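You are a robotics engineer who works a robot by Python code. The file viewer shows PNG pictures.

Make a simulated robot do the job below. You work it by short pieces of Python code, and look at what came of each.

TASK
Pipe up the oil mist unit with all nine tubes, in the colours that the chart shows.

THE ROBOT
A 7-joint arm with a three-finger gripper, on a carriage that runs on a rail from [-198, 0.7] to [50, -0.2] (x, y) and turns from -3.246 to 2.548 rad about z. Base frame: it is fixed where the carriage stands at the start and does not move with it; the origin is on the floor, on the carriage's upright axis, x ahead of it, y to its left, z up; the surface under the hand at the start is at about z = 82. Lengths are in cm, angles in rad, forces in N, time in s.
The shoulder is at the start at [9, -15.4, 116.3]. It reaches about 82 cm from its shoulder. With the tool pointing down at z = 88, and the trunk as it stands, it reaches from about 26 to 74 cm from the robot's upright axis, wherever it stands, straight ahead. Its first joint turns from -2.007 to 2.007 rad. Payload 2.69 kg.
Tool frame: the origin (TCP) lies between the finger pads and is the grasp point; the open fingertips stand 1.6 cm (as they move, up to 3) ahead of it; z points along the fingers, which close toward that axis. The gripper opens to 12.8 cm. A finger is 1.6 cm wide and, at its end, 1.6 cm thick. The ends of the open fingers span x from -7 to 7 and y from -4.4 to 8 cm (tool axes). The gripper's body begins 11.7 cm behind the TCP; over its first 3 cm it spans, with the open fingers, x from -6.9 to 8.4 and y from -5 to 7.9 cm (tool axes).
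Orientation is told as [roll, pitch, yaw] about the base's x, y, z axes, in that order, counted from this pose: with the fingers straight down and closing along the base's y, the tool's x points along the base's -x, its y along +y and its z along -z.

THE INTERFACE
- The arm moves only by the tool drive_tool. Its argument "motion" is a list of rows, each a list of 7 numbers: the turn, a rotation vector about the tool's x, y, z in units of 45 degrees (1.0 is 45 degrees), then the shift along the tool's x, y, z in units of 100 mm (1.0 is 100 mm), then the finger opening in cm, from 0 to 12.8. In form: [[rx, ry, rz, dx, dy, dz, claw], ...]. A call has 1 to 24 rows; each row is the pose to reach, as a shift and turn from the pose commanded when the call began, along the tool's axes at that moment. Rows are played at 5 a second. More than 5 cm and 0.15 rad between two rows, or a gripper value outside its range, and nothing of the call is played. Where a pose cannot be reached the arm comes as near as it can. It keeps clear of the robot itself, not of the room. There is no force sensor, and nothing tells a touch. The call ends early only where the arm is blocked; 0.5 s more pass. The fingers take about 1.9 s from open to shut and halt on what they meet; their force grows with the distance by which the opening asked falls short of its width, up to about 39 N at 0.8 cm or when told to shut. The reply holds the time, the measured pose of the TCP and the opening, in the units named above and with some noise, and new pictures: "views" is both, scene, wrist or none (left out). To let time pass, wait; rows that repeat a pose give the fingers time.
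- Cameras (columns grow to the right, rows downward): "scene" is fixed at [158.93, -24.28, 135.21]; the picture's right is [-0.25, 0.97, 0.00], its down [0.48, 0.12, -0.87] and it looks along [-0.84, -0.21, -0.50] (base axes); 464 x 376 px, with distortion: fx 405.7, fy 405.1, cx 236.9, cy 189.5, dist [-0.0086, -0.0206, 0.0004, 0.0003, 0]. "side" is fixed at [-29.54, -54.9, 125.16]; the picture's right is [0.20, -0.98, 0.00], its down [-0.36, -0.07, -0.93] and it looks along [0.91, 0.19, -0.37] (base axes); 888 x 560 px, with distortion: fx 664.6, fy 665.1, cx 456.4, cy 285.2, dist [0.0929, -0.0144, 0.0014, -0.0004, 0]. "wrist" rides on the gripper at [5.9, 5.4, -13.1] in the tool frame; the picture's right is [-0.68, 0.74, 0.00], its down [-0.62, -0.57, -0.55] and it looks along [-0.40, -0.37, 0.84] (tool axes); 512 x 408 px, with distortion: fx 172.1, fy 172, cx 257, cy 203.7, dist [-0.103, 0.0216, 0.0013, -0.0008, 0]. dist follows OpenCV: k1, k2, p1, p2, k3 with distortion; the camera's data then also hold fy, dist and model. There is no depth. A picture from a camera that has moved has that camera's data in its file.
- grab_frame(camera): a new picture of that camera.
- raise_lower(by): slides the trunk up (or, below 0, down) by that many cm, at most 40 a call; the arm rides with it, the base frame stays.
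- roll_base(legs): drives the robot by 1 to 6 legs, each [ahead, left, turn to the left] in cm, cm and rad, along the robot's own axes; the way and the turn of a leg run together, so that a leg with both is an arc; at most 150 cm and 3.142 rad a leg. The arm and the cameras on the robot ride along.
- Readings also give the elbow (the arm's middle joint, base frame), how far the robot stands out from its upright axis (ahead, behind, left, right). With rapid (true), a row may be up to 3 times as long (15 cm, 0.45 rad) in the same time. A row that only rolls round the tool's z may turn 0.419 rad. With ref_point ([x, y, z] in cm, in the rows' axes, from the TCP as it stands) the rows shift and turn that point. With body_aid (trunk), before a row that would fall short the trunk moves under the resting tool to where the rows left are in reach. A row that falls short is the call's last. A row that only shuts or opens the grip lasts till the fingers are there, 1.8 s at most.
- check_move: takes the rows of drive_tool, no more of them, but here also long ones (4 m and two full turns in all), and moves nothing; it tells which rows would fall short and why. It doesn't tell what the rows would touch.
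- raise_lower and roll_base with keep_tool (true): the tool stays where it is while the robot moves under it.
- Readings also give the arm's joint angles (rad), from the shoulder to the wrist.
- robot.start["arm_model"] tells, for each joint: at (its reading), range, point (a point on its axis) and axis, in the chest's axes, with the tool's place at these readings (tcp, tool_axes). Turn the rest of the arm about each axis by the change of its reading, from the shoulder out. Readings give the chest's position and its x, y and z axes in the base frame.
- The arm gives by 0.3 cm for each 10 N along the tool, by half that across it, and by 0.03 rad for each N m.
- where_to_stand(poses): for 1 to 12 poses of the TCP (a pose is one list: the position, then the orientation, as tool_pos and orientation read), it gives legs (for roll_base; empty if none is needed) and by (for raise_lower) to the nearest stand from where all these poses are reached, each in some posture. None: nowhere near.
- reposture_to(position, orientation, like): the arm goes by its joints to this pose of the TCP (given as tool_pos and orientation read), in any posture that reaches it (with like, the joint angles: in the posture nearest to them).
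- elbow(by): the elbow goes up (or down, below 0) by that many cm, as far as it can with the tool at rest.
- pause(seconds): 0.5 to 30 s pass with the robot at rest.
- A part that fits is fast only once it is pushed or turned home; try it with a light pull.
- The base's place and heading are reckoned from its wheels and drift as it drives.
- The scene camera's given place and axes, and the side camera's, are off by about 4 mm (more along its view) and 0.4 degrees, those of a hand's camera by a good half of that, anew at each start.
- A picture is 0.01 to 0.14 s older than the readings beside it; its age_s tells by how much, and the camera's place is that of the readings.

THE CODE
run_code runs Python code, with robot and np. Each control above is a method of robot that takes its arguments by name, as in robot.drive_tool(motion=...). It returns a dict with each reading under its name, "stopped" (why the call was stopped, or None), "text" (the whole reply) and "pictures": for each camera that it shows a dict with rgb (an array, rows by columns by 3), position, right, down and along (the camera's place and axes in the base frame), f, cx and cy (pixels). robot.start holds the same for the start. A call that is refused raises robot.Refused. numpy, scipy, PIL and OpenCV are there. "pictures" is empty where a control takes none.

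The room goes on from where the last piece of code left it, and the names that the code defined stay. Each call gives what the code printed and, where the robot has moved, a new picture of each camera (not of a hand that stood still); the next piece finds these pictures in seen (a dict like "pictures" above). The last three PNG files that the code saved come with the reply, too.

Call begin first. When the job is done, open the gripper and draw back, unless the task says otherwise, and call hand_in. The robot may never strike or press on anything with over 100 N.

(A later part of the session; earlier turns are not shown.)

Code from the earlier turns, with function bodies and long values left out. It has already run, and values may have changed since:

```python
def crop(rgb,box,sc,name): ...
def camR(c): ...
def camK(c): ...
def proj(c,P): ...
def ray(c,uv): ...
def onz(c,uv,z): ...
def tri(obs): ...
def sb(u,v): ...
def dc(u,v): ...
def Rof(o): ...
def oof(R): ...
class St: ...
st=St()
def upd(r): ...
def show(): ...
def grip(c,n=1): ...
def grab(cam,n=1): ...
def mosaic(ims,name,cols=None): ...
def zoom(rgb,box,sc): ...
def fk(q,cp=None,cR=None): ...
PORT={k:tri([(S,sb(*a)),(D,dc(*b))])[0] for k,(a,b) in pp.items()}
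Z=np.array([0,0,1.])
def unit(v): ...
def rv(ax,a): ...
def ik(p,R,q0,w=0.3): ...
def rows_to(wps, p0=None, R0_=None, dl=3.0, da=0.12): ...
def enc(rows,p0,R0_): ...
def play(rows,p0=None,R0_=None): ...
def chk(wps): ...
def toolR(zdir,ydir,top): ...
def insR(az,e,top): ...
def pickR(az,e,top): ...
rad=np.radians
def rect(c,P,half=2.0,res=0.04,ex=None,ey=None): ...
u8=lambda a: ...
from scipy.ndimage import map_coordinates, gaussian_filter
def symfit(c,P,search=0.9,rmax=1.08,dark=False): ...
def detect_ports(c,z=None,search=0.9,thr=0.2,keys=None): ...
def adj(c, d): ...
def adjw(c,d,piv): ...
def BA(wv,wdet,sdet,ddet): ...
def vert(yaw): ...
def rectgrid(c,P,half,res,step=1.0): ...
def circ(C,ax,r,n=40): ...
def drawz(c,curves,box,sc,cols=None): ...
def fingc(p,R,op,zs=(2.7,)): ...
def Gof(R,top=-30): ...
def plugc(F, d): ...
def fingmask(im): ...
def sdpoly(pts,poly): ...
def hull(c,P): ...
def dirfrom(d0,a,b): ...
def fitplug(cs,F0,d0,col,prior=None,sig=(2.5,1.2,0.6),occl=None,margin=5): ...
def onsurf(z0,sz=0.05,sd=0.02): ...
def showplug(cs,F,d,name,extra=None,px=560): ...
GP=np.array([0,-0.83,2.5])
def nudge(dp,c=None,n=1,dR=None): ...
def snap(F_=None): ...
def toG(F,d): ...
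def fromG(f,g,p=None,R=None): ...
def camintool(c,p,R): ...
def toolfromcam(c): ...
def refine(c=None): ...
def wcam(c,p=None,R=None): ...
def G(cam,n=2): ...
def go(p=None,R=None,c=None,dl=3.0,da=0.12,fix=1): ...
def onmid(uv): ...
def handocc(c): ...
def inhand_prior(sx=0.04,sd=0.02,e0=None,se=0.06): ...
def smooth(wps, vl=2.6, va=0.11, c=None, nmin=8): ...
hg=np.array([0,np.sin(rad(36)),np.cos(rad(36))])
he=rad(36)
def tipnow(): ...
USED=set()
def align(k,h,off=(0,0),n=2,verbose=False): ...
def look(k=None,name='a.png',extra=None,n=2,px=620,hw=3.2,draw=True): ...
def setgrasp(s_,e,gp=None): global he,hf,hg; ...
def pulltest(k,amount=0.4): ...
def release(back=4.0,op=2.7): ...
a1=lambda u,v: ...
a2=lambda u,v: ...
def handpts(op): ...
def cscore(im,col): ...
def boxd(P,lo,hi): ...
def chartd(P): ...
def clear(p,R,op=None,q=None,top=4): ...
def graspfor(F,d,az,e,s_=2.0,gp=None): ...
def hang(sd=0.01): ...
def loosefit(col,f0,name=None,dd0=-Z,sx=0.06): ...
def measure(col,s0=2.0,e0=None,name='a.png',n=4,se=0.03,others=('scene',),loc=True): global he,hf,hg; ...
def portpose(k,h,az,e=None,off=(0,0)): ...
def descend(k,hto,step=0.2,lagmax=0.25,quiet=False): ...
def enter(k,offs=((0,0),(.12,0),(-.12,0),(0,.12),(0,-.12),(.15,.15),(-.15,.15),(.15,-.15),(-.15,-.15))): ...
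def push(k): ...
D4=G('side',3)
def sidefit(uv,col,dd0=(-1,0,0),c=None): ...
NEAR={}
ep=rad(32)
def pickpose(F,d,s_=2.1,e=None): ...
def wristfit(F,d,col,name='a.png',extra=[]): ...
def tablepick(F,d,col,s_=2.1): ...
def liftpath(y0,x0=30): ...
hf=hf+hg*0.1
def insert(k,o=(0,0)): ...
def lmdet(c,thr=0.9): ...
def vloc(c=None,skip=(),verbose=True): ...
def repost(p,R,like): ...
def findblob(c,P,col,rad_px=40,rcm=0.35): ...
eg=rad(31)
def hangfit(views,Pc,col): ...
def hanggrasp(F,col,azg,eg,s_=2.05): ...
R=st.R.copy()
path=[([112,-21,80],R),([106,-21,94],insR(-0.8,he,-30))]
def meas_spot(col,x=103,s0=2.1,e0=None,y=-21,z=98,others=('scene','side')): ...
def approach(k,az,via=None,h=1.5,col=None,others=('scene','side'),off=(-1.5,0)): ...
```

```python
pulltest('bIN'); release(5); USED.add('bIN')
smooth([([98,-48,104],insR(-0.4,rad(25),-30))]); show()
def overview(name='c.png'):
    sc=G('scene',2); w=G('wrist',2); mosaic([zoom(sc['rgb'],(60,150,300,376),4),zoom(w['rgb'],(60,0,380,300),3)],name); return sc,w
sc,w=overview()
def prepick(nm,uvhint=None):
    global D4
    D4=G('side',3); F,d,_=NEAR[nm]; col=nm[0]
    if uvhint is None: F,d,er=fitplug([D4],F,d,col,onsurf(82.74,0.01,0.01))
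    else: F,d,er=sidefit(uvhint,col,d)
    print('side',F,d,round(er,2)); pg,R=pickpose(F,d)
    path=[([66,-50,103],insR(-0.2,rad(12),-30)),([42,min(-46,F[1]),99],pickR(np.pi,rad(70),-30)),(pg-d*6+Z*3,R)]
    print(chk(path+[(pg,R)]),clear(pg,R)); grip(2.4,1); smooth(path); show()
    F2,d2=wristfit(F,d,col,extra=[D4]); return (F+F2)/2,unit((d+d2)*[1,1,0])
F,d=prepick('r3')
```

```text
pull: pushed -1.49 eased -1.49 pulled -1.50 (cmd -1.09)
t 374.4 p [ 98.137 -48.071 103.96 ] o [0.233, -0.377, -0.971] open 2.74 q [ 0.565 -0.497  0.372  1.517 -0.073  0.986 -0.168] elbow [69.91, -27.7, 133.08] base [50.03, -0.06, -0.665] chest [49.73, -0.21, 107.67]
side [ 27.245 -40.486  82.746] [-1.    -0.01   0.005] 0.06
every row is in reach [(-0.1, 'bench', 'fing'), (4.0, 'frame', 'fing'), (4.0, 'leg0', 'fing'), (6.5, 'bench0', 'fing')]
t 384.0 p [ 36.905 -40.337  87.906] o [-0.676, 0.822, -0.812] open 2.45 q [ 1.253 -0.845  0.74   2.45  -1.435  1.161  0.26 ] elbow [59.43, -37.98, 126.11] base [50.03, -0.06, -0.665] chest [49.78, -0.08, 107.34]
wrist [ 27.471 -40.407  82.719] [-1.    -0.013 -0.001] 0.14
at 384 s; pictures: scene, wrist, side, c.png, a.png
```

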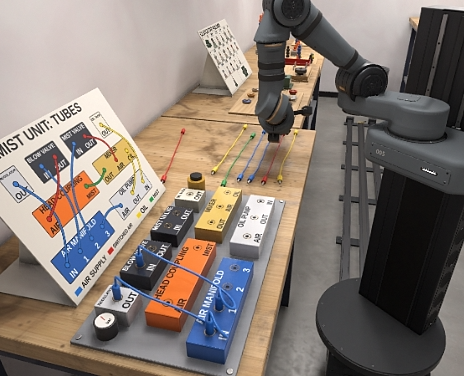

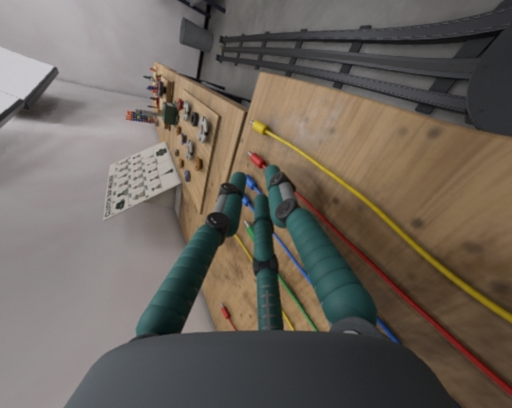

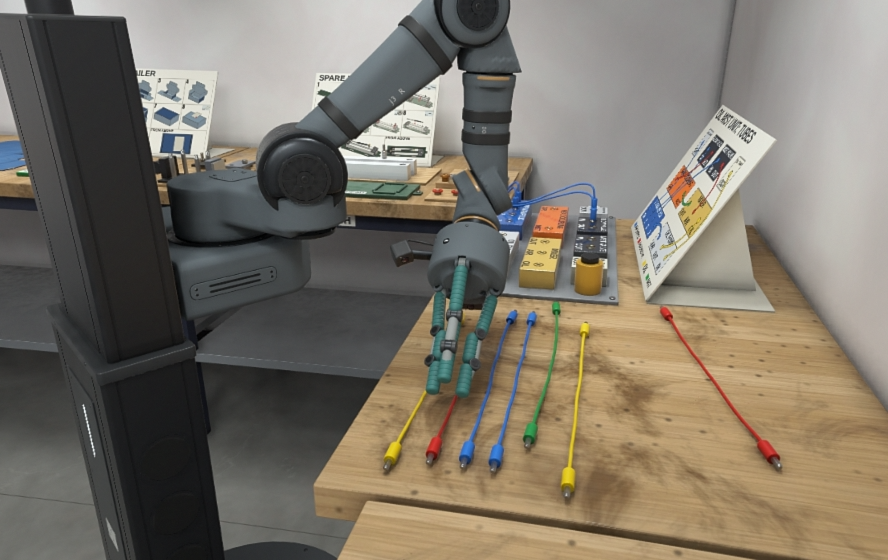

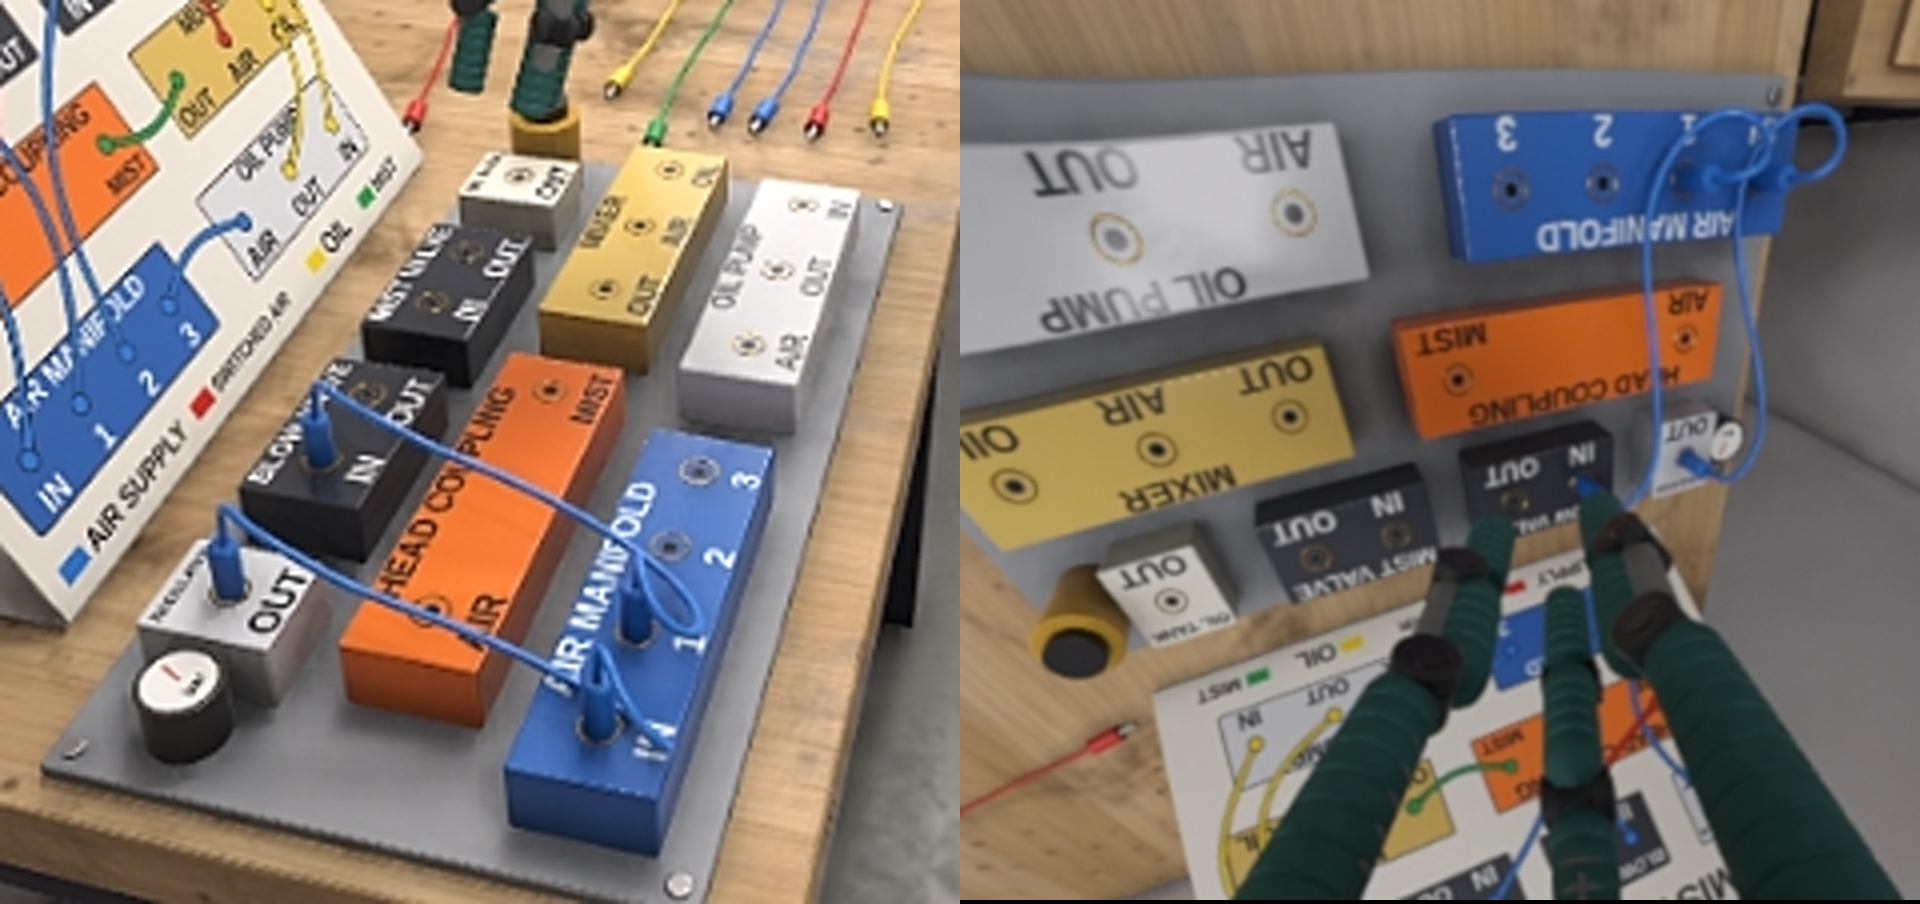

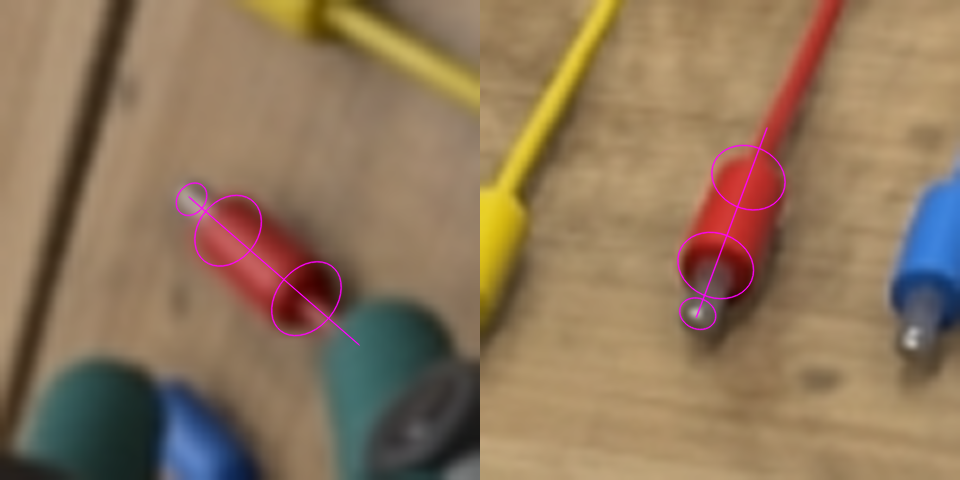

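```python
def tablepick(F,d,col,s_=2.12):
    pg,R=pickpose(F,d,s_); smooth([(pg+Z*2.0-d*0.5,R),(pg+Z*0.9,R)],vl=1.5)
    go(pg+Z*0.6,R,dl=0.5,fix=0); refine()
    nudge((pg-Z*0.1-st.p),n=2); refine(); print('down',(st.p-pg).round(2))
    grip(1.9,1); grip(1.3,2); grip(0,1); print('open',st.open)
    if not 1.5<st.open<1.9: return False
    nudge([0,0,3.5],n=5); refine(); setgrasp(s_,ep)
    measure(col,s_,ep,others=('side',),loc=False); setgrasp(s_,ep); return 1.5<st.open<1.9
def carry(F,col,x=103):
    path=liftpath(F[1],F[0]+3)+[([min(88,x-8),-31,119],insR(-0.1,he,-30)),([x,-22,117],insR(0.0,he,-30))]
    print(chk(path))
    if not smooth(path[:4]): return False
    if not smooth(path[4:]): return False
    meas_spot(col,x); show(); return True
if tablepick(F,d,'r'): carry(F,'r',101)
```

```text
down [0.01 0.06 0.19]
open 1.73
f [-0.269 -0.717  4.066] e 31.6 lat -0.9 tip x -0.29 n -2.77 s 4.27 pinch s 0.22 z 3.88 3rd clear -0.51 err 0.32 open 1.65
every row is in reach
 vloc ['pIN', 'pOUT', 'vIN'] 0 [ 0.   -0.06  0.  ] [-0.6 -0.1 -0.5] rms 0.7
f [-0.014  0.143  4.396] e 34.2 lat -0.6 tip x -0.03 n -2.16 s 5.00 pinch s 1.73 z 2.97 3rd clear 0.09 err 0.24 open 1.65
t 408.9 p [101.044 -21.06   98.138] o [0.3, -0.473, -1.092] open 1.65 q [ 0.796 -1.634  0.291  1.92  -0.812  0.665  1.503] elbow [67.78, -17.47, 133.01] base [50.03, -0.06, -0.665] chest [49.8, -0.25, 106.57]
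at 411 s; pictures: scene, wrist, side, a.png, b.png
```

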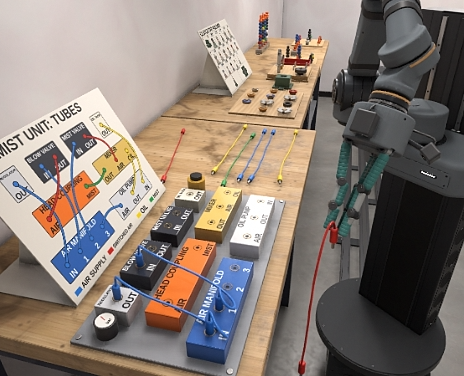

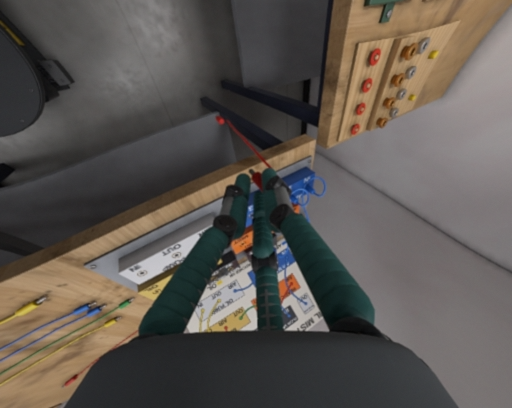

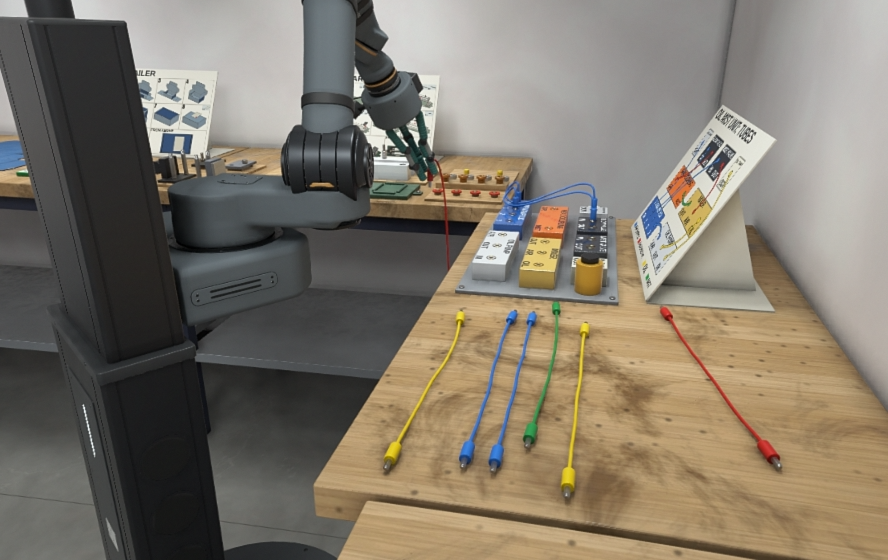

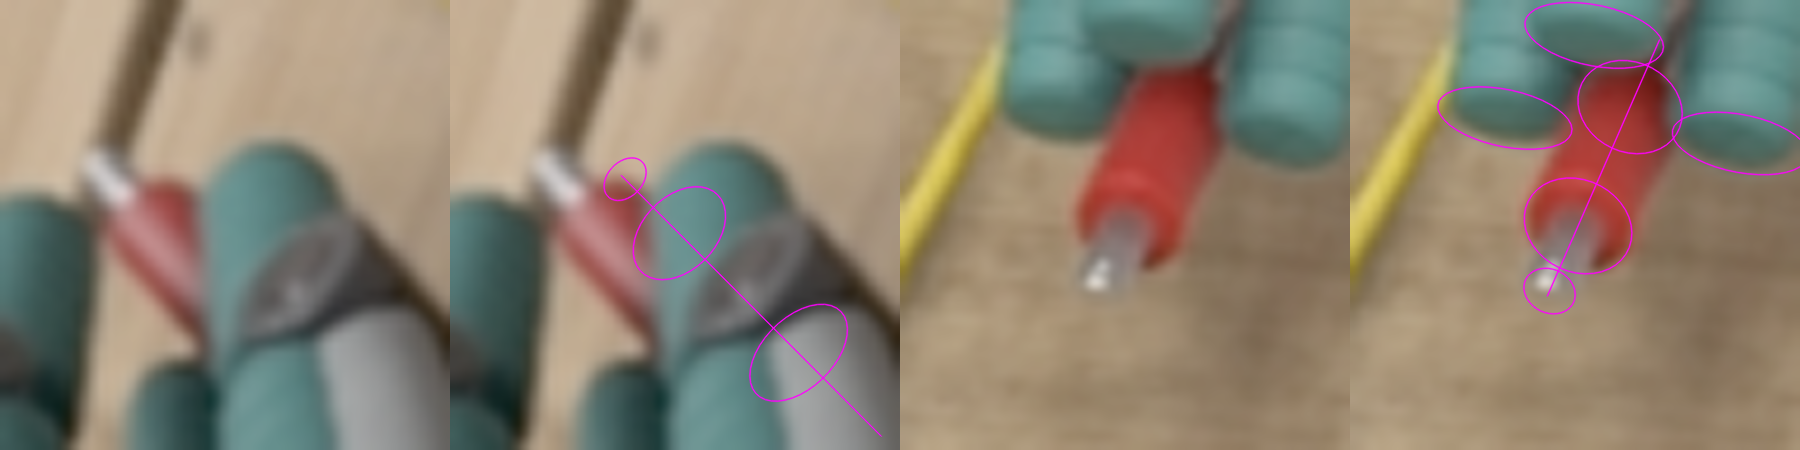

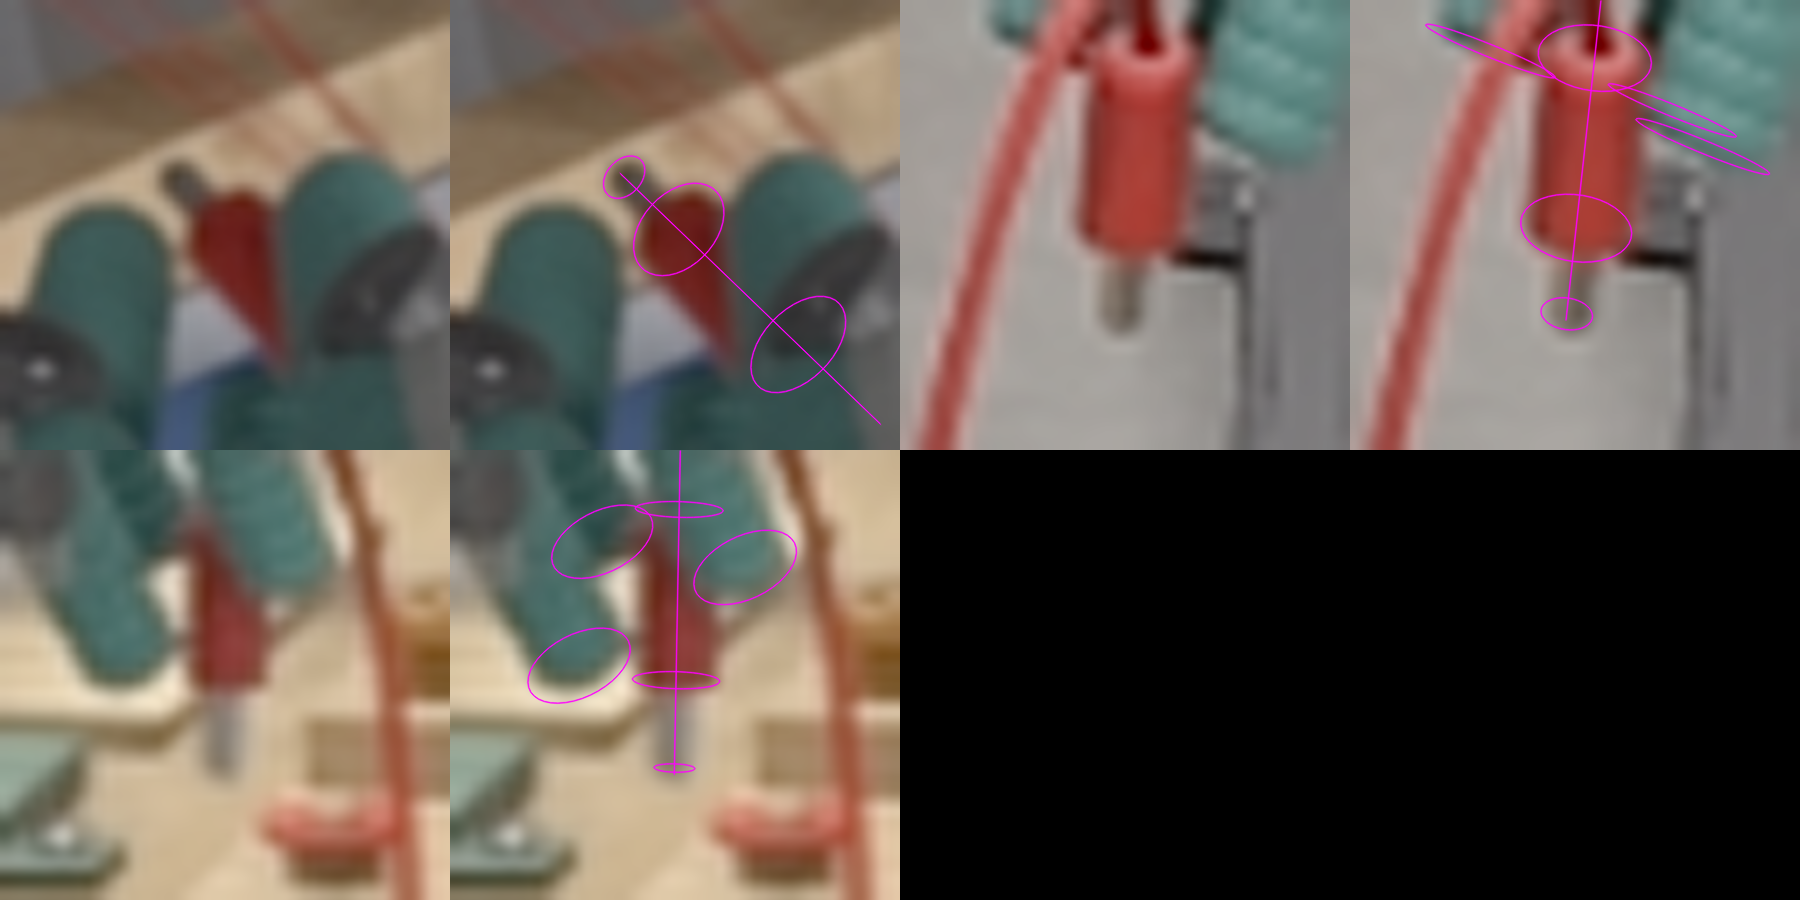

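```python
def trace(uvs,c1,c2,col,zr=(86.4,97)):
    sc2=gaussian_filter(cscore(c2['rgb'],col),0.8)
    for uv in uvs:
        zs=np.arange(*zr,0.1); P=np.array([onz(c1,uv,z_)[0] for z_ in zs]); q=proj(c2,P); v=map_coordinates(sc2,[q[:,1],q[:,0]],order=1)
        pk=[i for i in range(1,len(v)-1) if v[i]>0.4 and v[i]>=v[i-1] and v[i]>v[i+1]]
        print(np.round(uv,0),[P[i].round(1).tolist() for i in pk])
ov=lambda u,v:np.array([60+(u+.5)/4-.5,150+(v+.5)/4-.5])
trace([ov(*a) for a in [(350,405),(420,445),(480,472),(540,502),(590,530)]],sc,w,'b')
trace([ov(*a) for a in [(280,548),(350,588),(430,615),(500,645)]],sc,w,'b')
```

```text
[147. 251.] [[106.7, -54.3, 88.9], [109.8, -52.5, 91.6], [111.4, -51.7, 93.0], [114.1, -50.1, 95.4]]
[165. 261.] [[110.5, -49.1, 90.7], [114.4, -47.2, 94.2]]
[180. 268.] [[114.2, -44.8, 93.2]]
[195. 275.] [[114.1, -42.5, 92.1]]
[207. 282.] [[111.0, -41.6, 88.0], [112.6, -41.0, 89.6], [114.7, -40.3, 91.6], [115.2, -40.1, 92.1]]
[130. 287.] [[118.2, -51.6, 91.3]]
[147. 297.] [[118.4, -48.8, 90.1]]
[167. 303.] []
[185. 311.] [[117.7, -43.1, 87.8]]
at 411 s; pictures: none, as the robot has not moved
```

```python
hf=hf+hg*0.05
approach('hAIR',0.15,via=[([102,-34,100],insR(0.0,he,-30)),([109,-45,100],insR(0.15,he,-30)),portpose('hAIR',8,0.15)],off=(0.2,0))
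sc,w=overview()
```

```text
every row is in reach [(0.7, 'blocks', 'fing'), (4.9, 'bench', 'fing'), (6.1, 'rOUT', 'fing'), (6.3, 'm1', 'fing')]
t 421.9 p [112.714 -47.425  92.896] o [0.323, -0.51, -0.46] open 1.7 q [ 0.639 -0.639  0.99   0.869  0.246  1.073 -0.833] elbow [79.1, -34.96, 119.18] base [50.03, -0.06, -0.665] chest [49.79, -0.25, 106.57]
aligned [-0.02 -0.05  0.51]
at 424 s; pictures: scene, wrist, side, a.png, c.png
```

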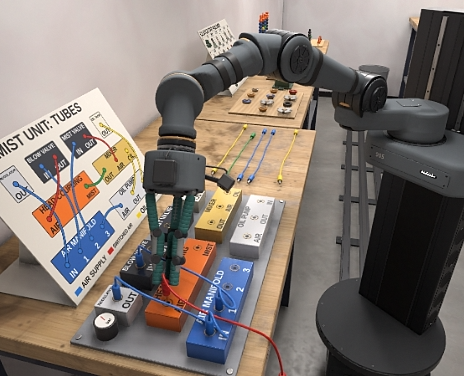

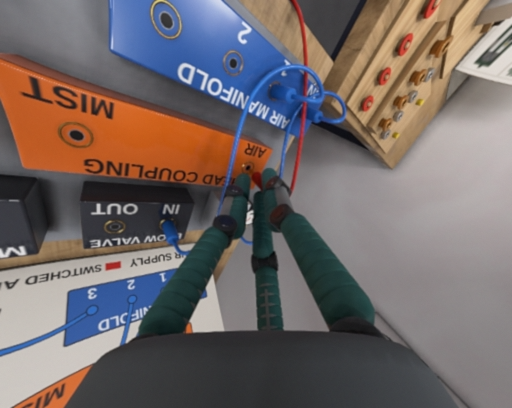

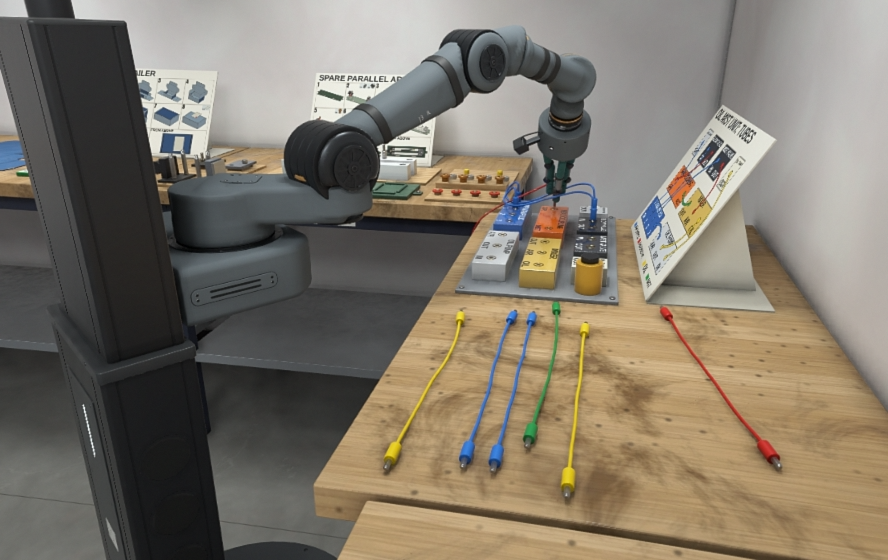

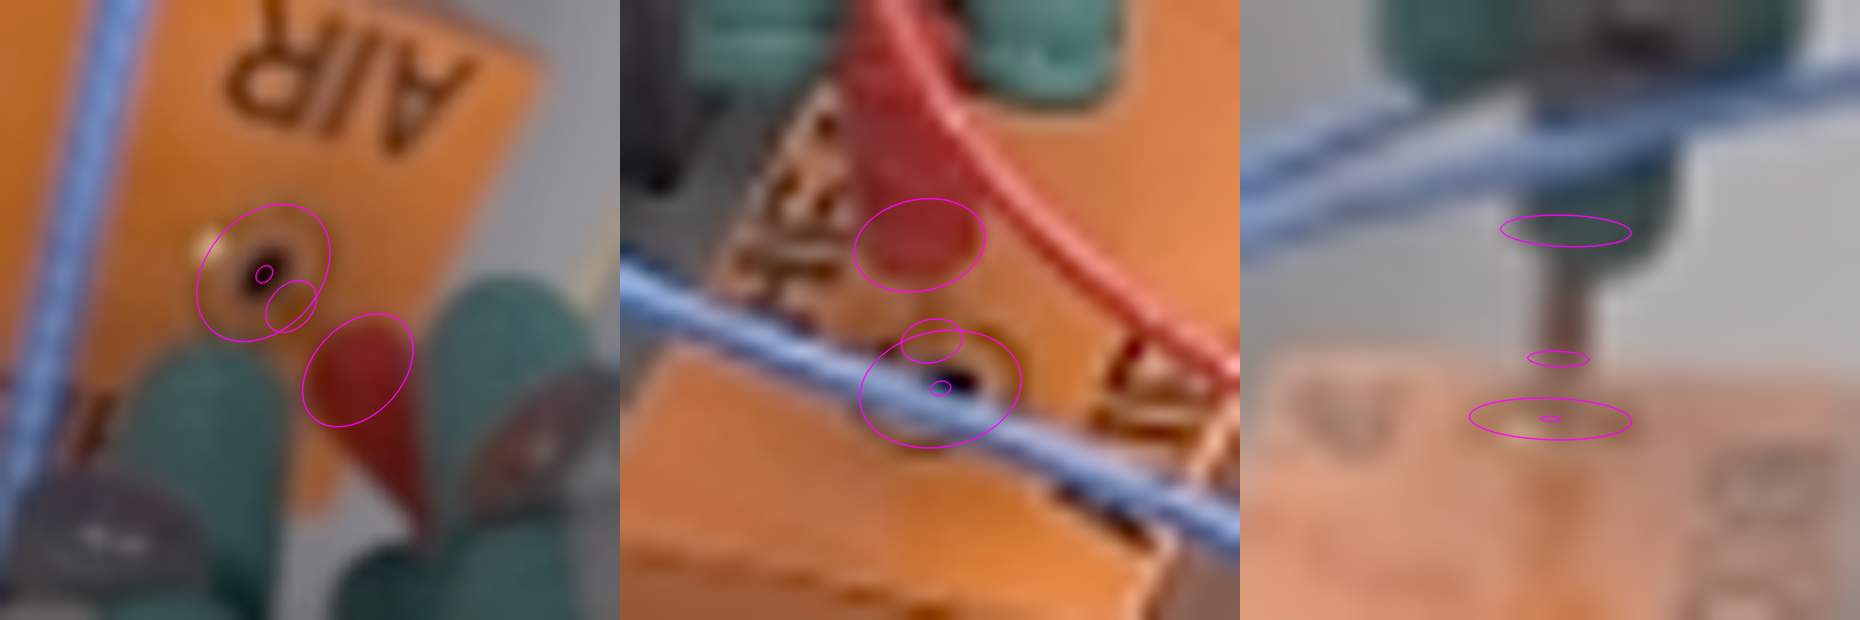

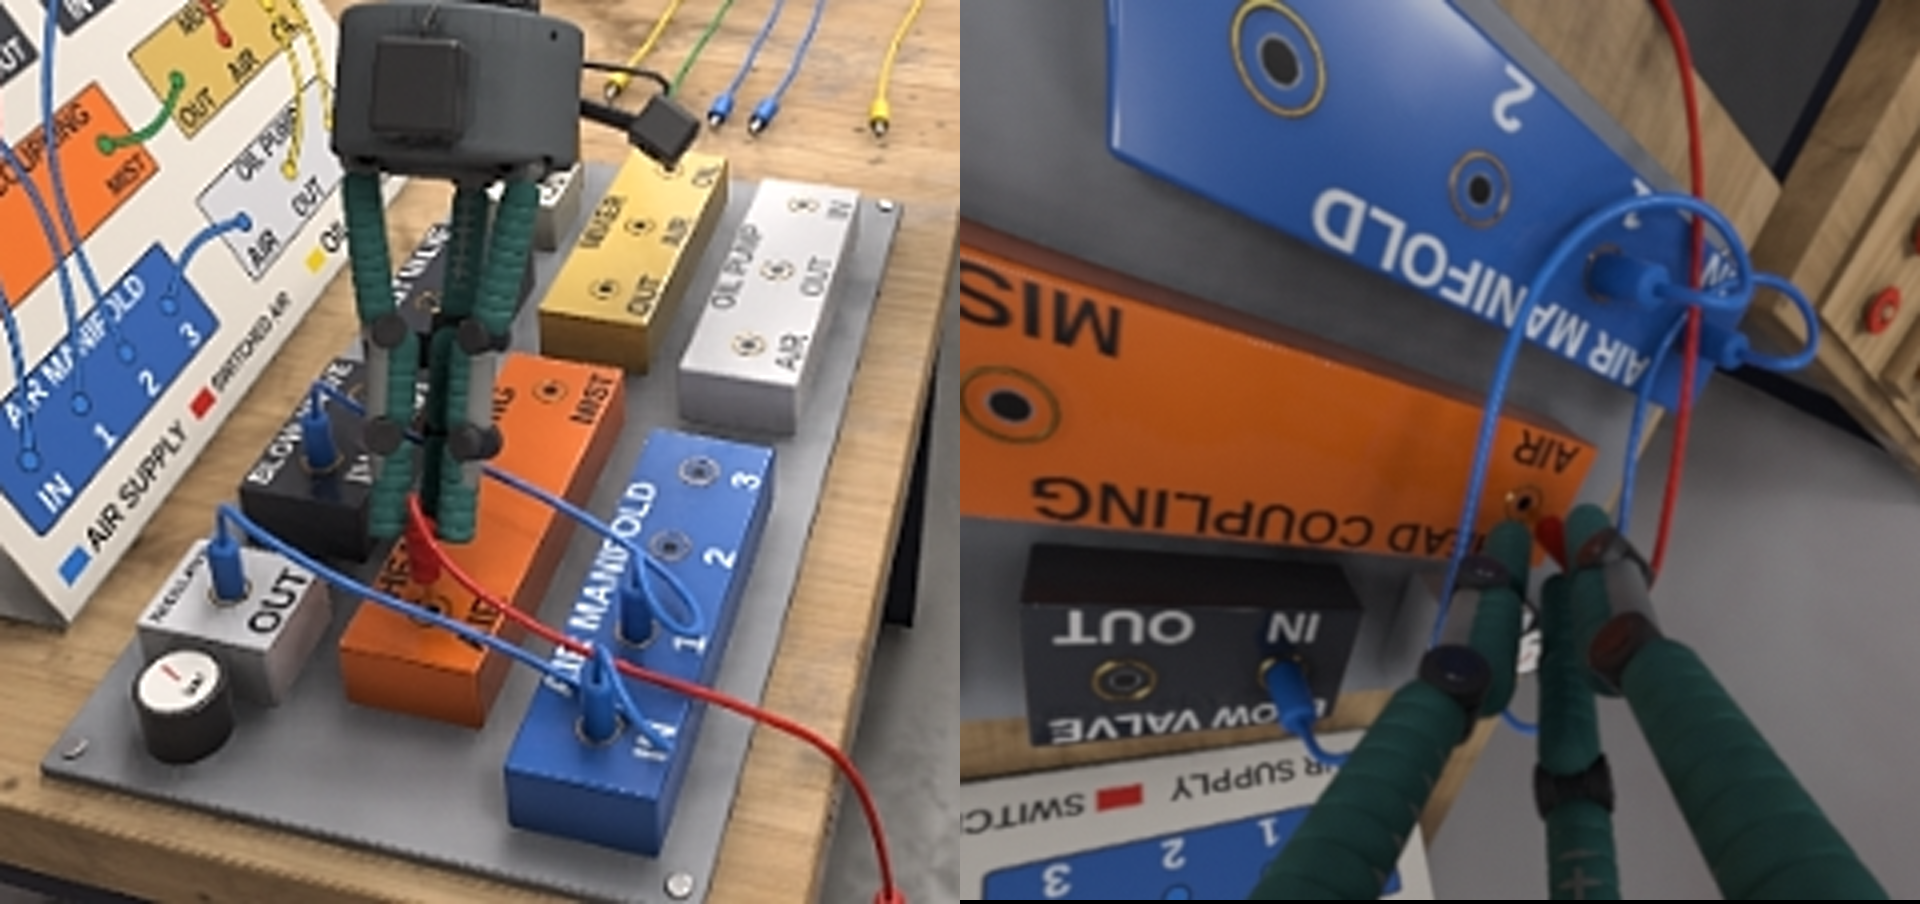

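```python
insert('hAIR',(0.0,0.05))
w=G('wrist',3); sd=G('side',3); mosaic([zoom(w['rgb'],(220,30,370,230),5),zoom(sd['rgb'],(450,150,620,260),6)],'b.png')
```

```text
aligned [0.03 0.08 0.27]
tip/lag 0.12/0.02 -0.04/0.04 -0.21/0.05 -0.30/0.12 -0.37/0.23 -0.44/0.31 xy [0.04 0.01] open 1.7
tip/lag -0.73/0.22 -0.79/0.36 -0.82/0.53 -0.88/0.67 -0.96/0.79 -1.01/0.94 -1.43/0.72 -1.42/0.93 -1.42/1.13 xy [0.08 0.02] open 1.7
at 433 s; pictures: scene, wrist, side, a.png
```

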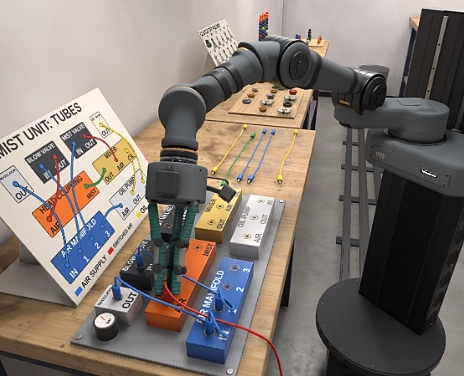

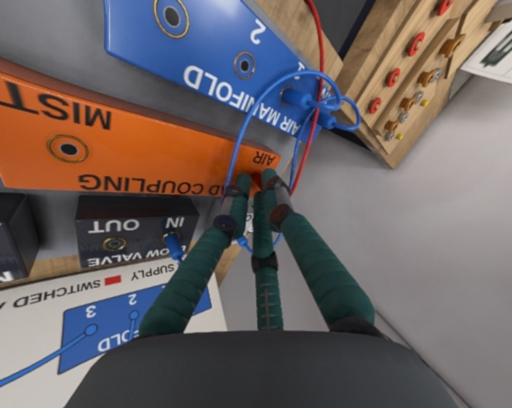

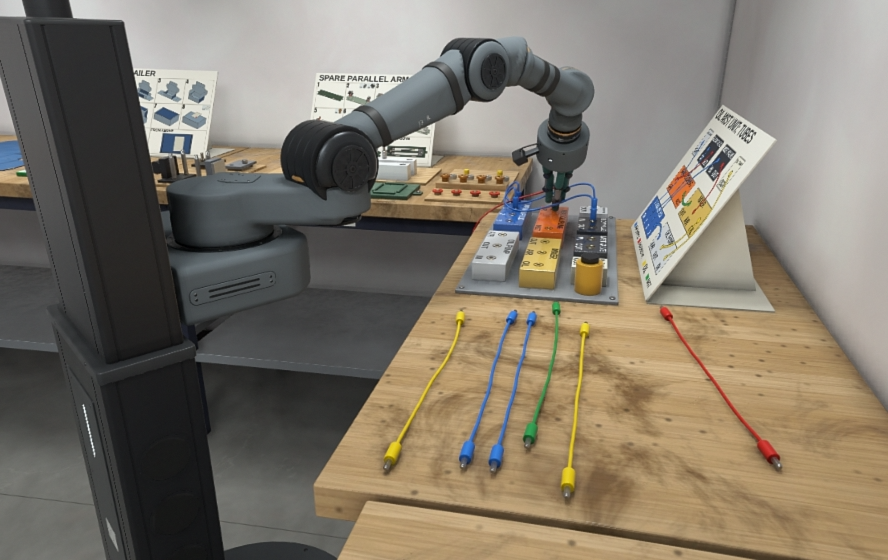

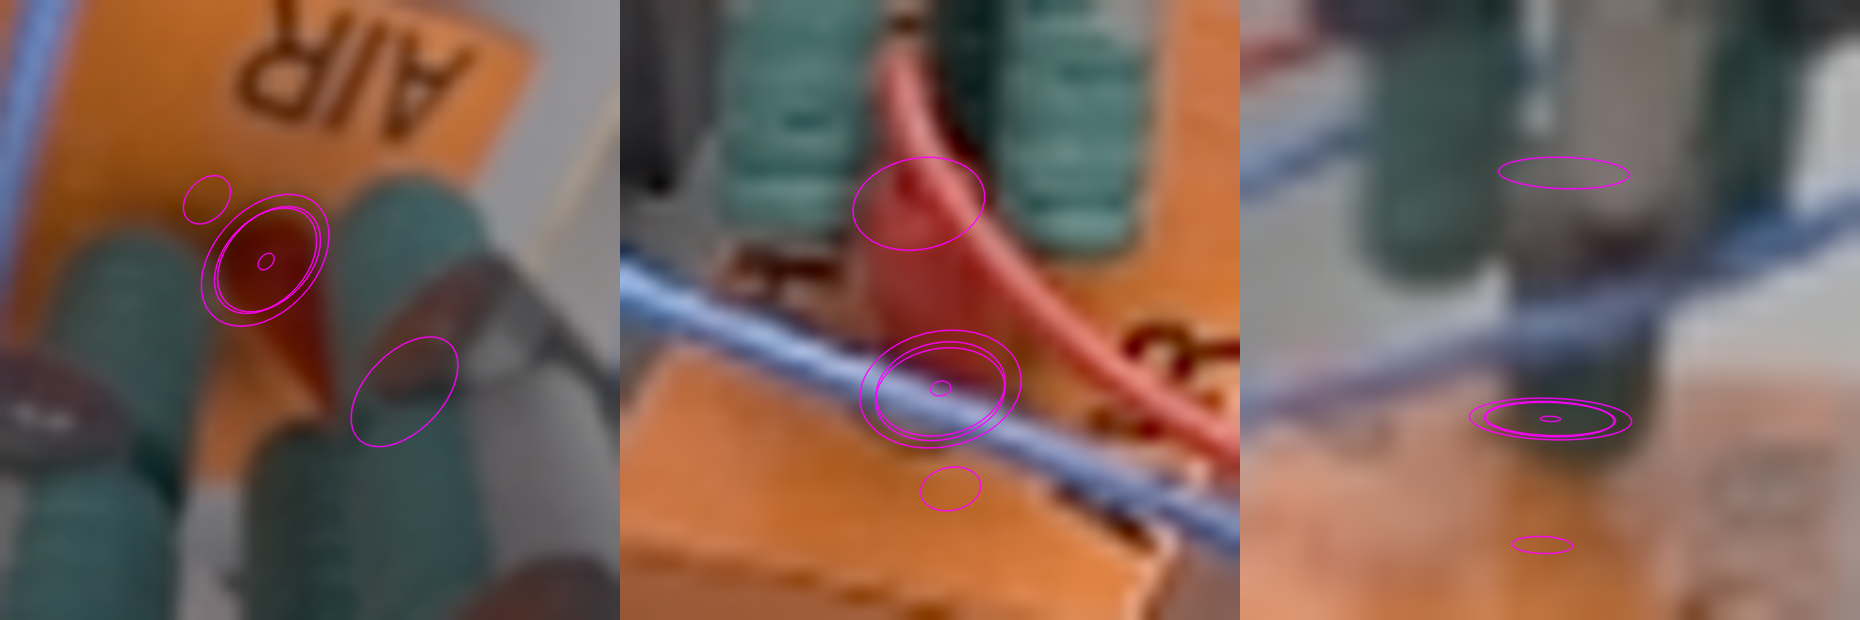

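```python
def push(k):
    descend(k,-2.8,step=0.2,lagmax=1.0)
    if st.depth>-1.25: descend(k,-2.9,step=0.15,lagmax=1.3)
def release(back=6.0,op=2.6):
    grip(2.05,2); nudge([0,0,0.6],c=op,n=2); refine()
    u_=st.R[:,2].copy(); u_[2]=0; u_=unit(u_)
    nudge(-st.R[:,2]*back-u_*0.7,n=8); refine()
pulltest('hAIR'); release(7); USED.add('hAIR')
look('hAIR',n=3,extra=plugc(PORT['hAIR'],-Z)[:2])
smooth([([106,-36,104],insR(-0.3,rad(28),-30))]); show()
sc,wtop=overview()
```

```text
pull: pushed -1.42 eased -1.44 pulled -1.44 (cmd -1.02)
t 441.5 p [106.034 -36.022 103.956] o [0.264, -0.423, -0.882] open 2.63 q [ 0.682 -1.     0.398  1.456 -0.211  0.929  0.213] elbow [71.59, -24.42, 131.75] base [50.03, -0.06, -0.665] chest [49.78, -0.23, 106.59]
at 441 s; pictures: scene, wrist, side, a.png, c.png
```

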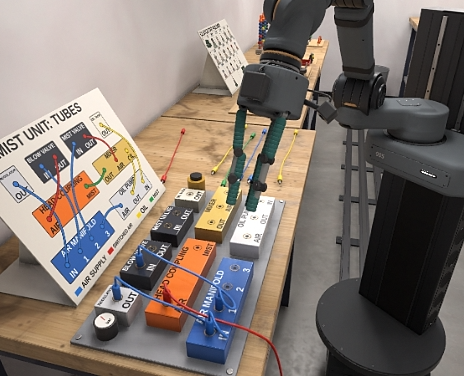

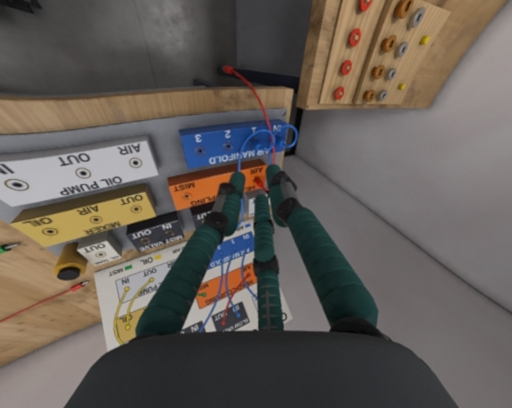

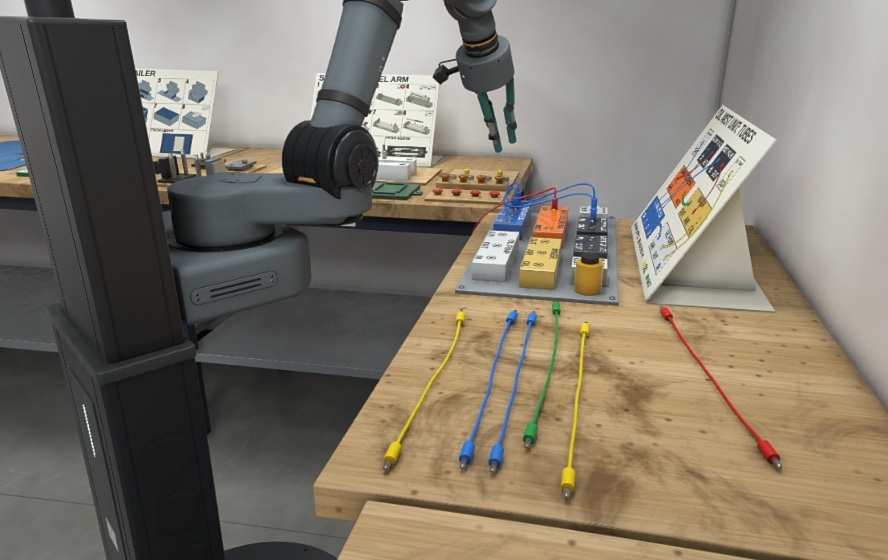

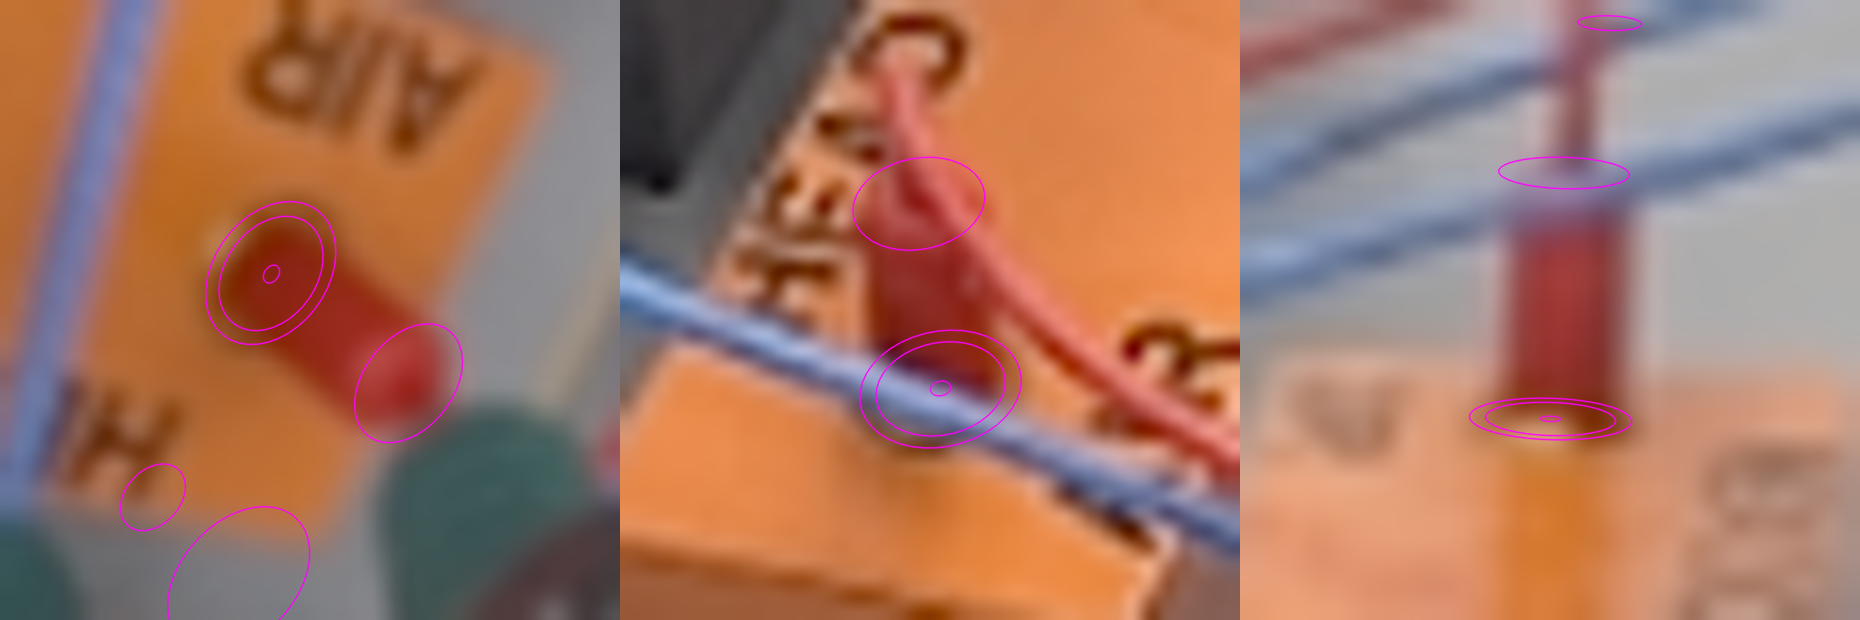

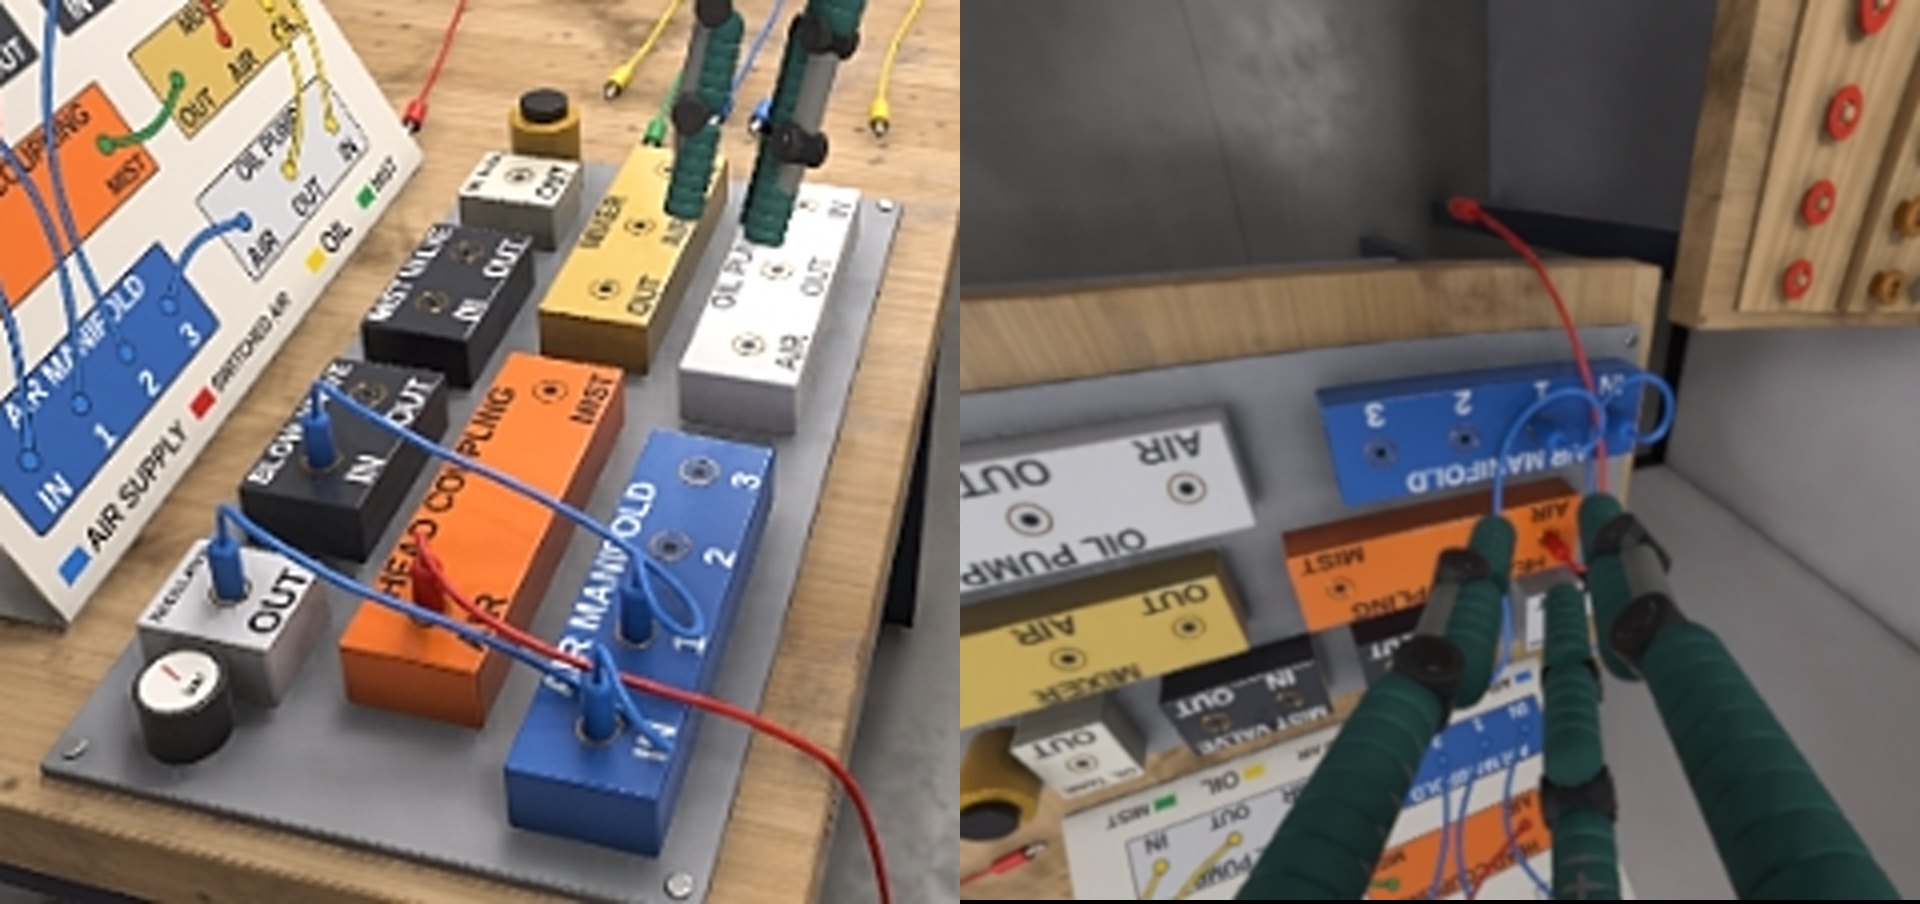

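```python
def hanglook(Ph,col,azg,eg,wtop,via=None,rp=True):
    p,R=graspfor(Ph-Z*1.25,-Z,azg,eg); ug=np.array([np.cos(azg),np.sin(azg),0]); lf=np.cross(Z,ug)
    pv1=p-ug*8-lf*3-Z*2; mid=np.array([pv1[0]-1,max(pv1[1]+3,-17),90.])
    if rp:
        smooth([([98,-18,106],insR(-0.7,rad(22),-30))])
        if abs(st.q[1])>0.7: repost([98,-18,106],insR(-0.7,rad(22),-30),[-0.6,0.1,0.2,1.8,-0.5,0.8,1.0])
    print(chk([(mid,R),(pv1,R),(p,R)]),clear(pv1,R),clear(p,R))
    grip(3.4,1); smooth([(mid,R),(pv1,R)]); show(); upd(robot.pause(seconds=1))
    wa=G('wrist',2); u1,r1=findblob(wa,Ph,col,60); u2,r2=findblob(wtop,Ph,col,25); P,res=tri([(wa,u1),(wtop,u2)]); print(u1,r1,u2,r2,P,res)
    F=hangfit([wa,wtop],P,col); showplug([wa,wtop],F,-Z,'a.png',px=400); return F
azg=-1.2; eg=rad(31)
F=hanglook(np.array([116,-27.5,72.]),'r',azg,eg,wtop)
```

```text
t 447.6 p [ 97.976 -18.05  105.965] o [0.198, -0.329, -1.258] open 2.63 q [-0.515  0.093 -0.215  2.091 -0.499  1.086  0.782] elbow [67.58, -5.73, 135.58] base [50.03, -0.06, -0.665] chest [49.87, -0.2, 106.83]
every row is in reach [(9.0, 'bench', 'fing'), (9.9, 'frame', 'fing'), (12.2, 'leg', 'fing'), (13.0, 'bench2', 'cam')] [(2.5, 'bench', 'fing'), (3.5, 'frame', 'fing'), (4.3, 'leg', 'fing'), (7.8, 'bench2', 'cam')]
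t 452.9 p [109.704 -19.18   72.56 ] o [0.292, -0.463, -1.789] open 3.42 q [-1.187  0.78   1.066  1.754 -1.74   0.496  2.876] elbow [94.3, -3.03, 117.38] base [50.02, -0.06, -0.665] chest [49.7, -0.16, 106.67]
[322.798 175.667] 0.7923996080723879 [228.98   69.902] 0.9872708169471103 [115.214 -27.67   71.532] [array([ 0.3, -0.2]), array([-0.2, -0. ])]
hang fit [115.164 -27.653  70.064] 0.1
at 454 s; pictures: scene, wrist, side, a.png
```

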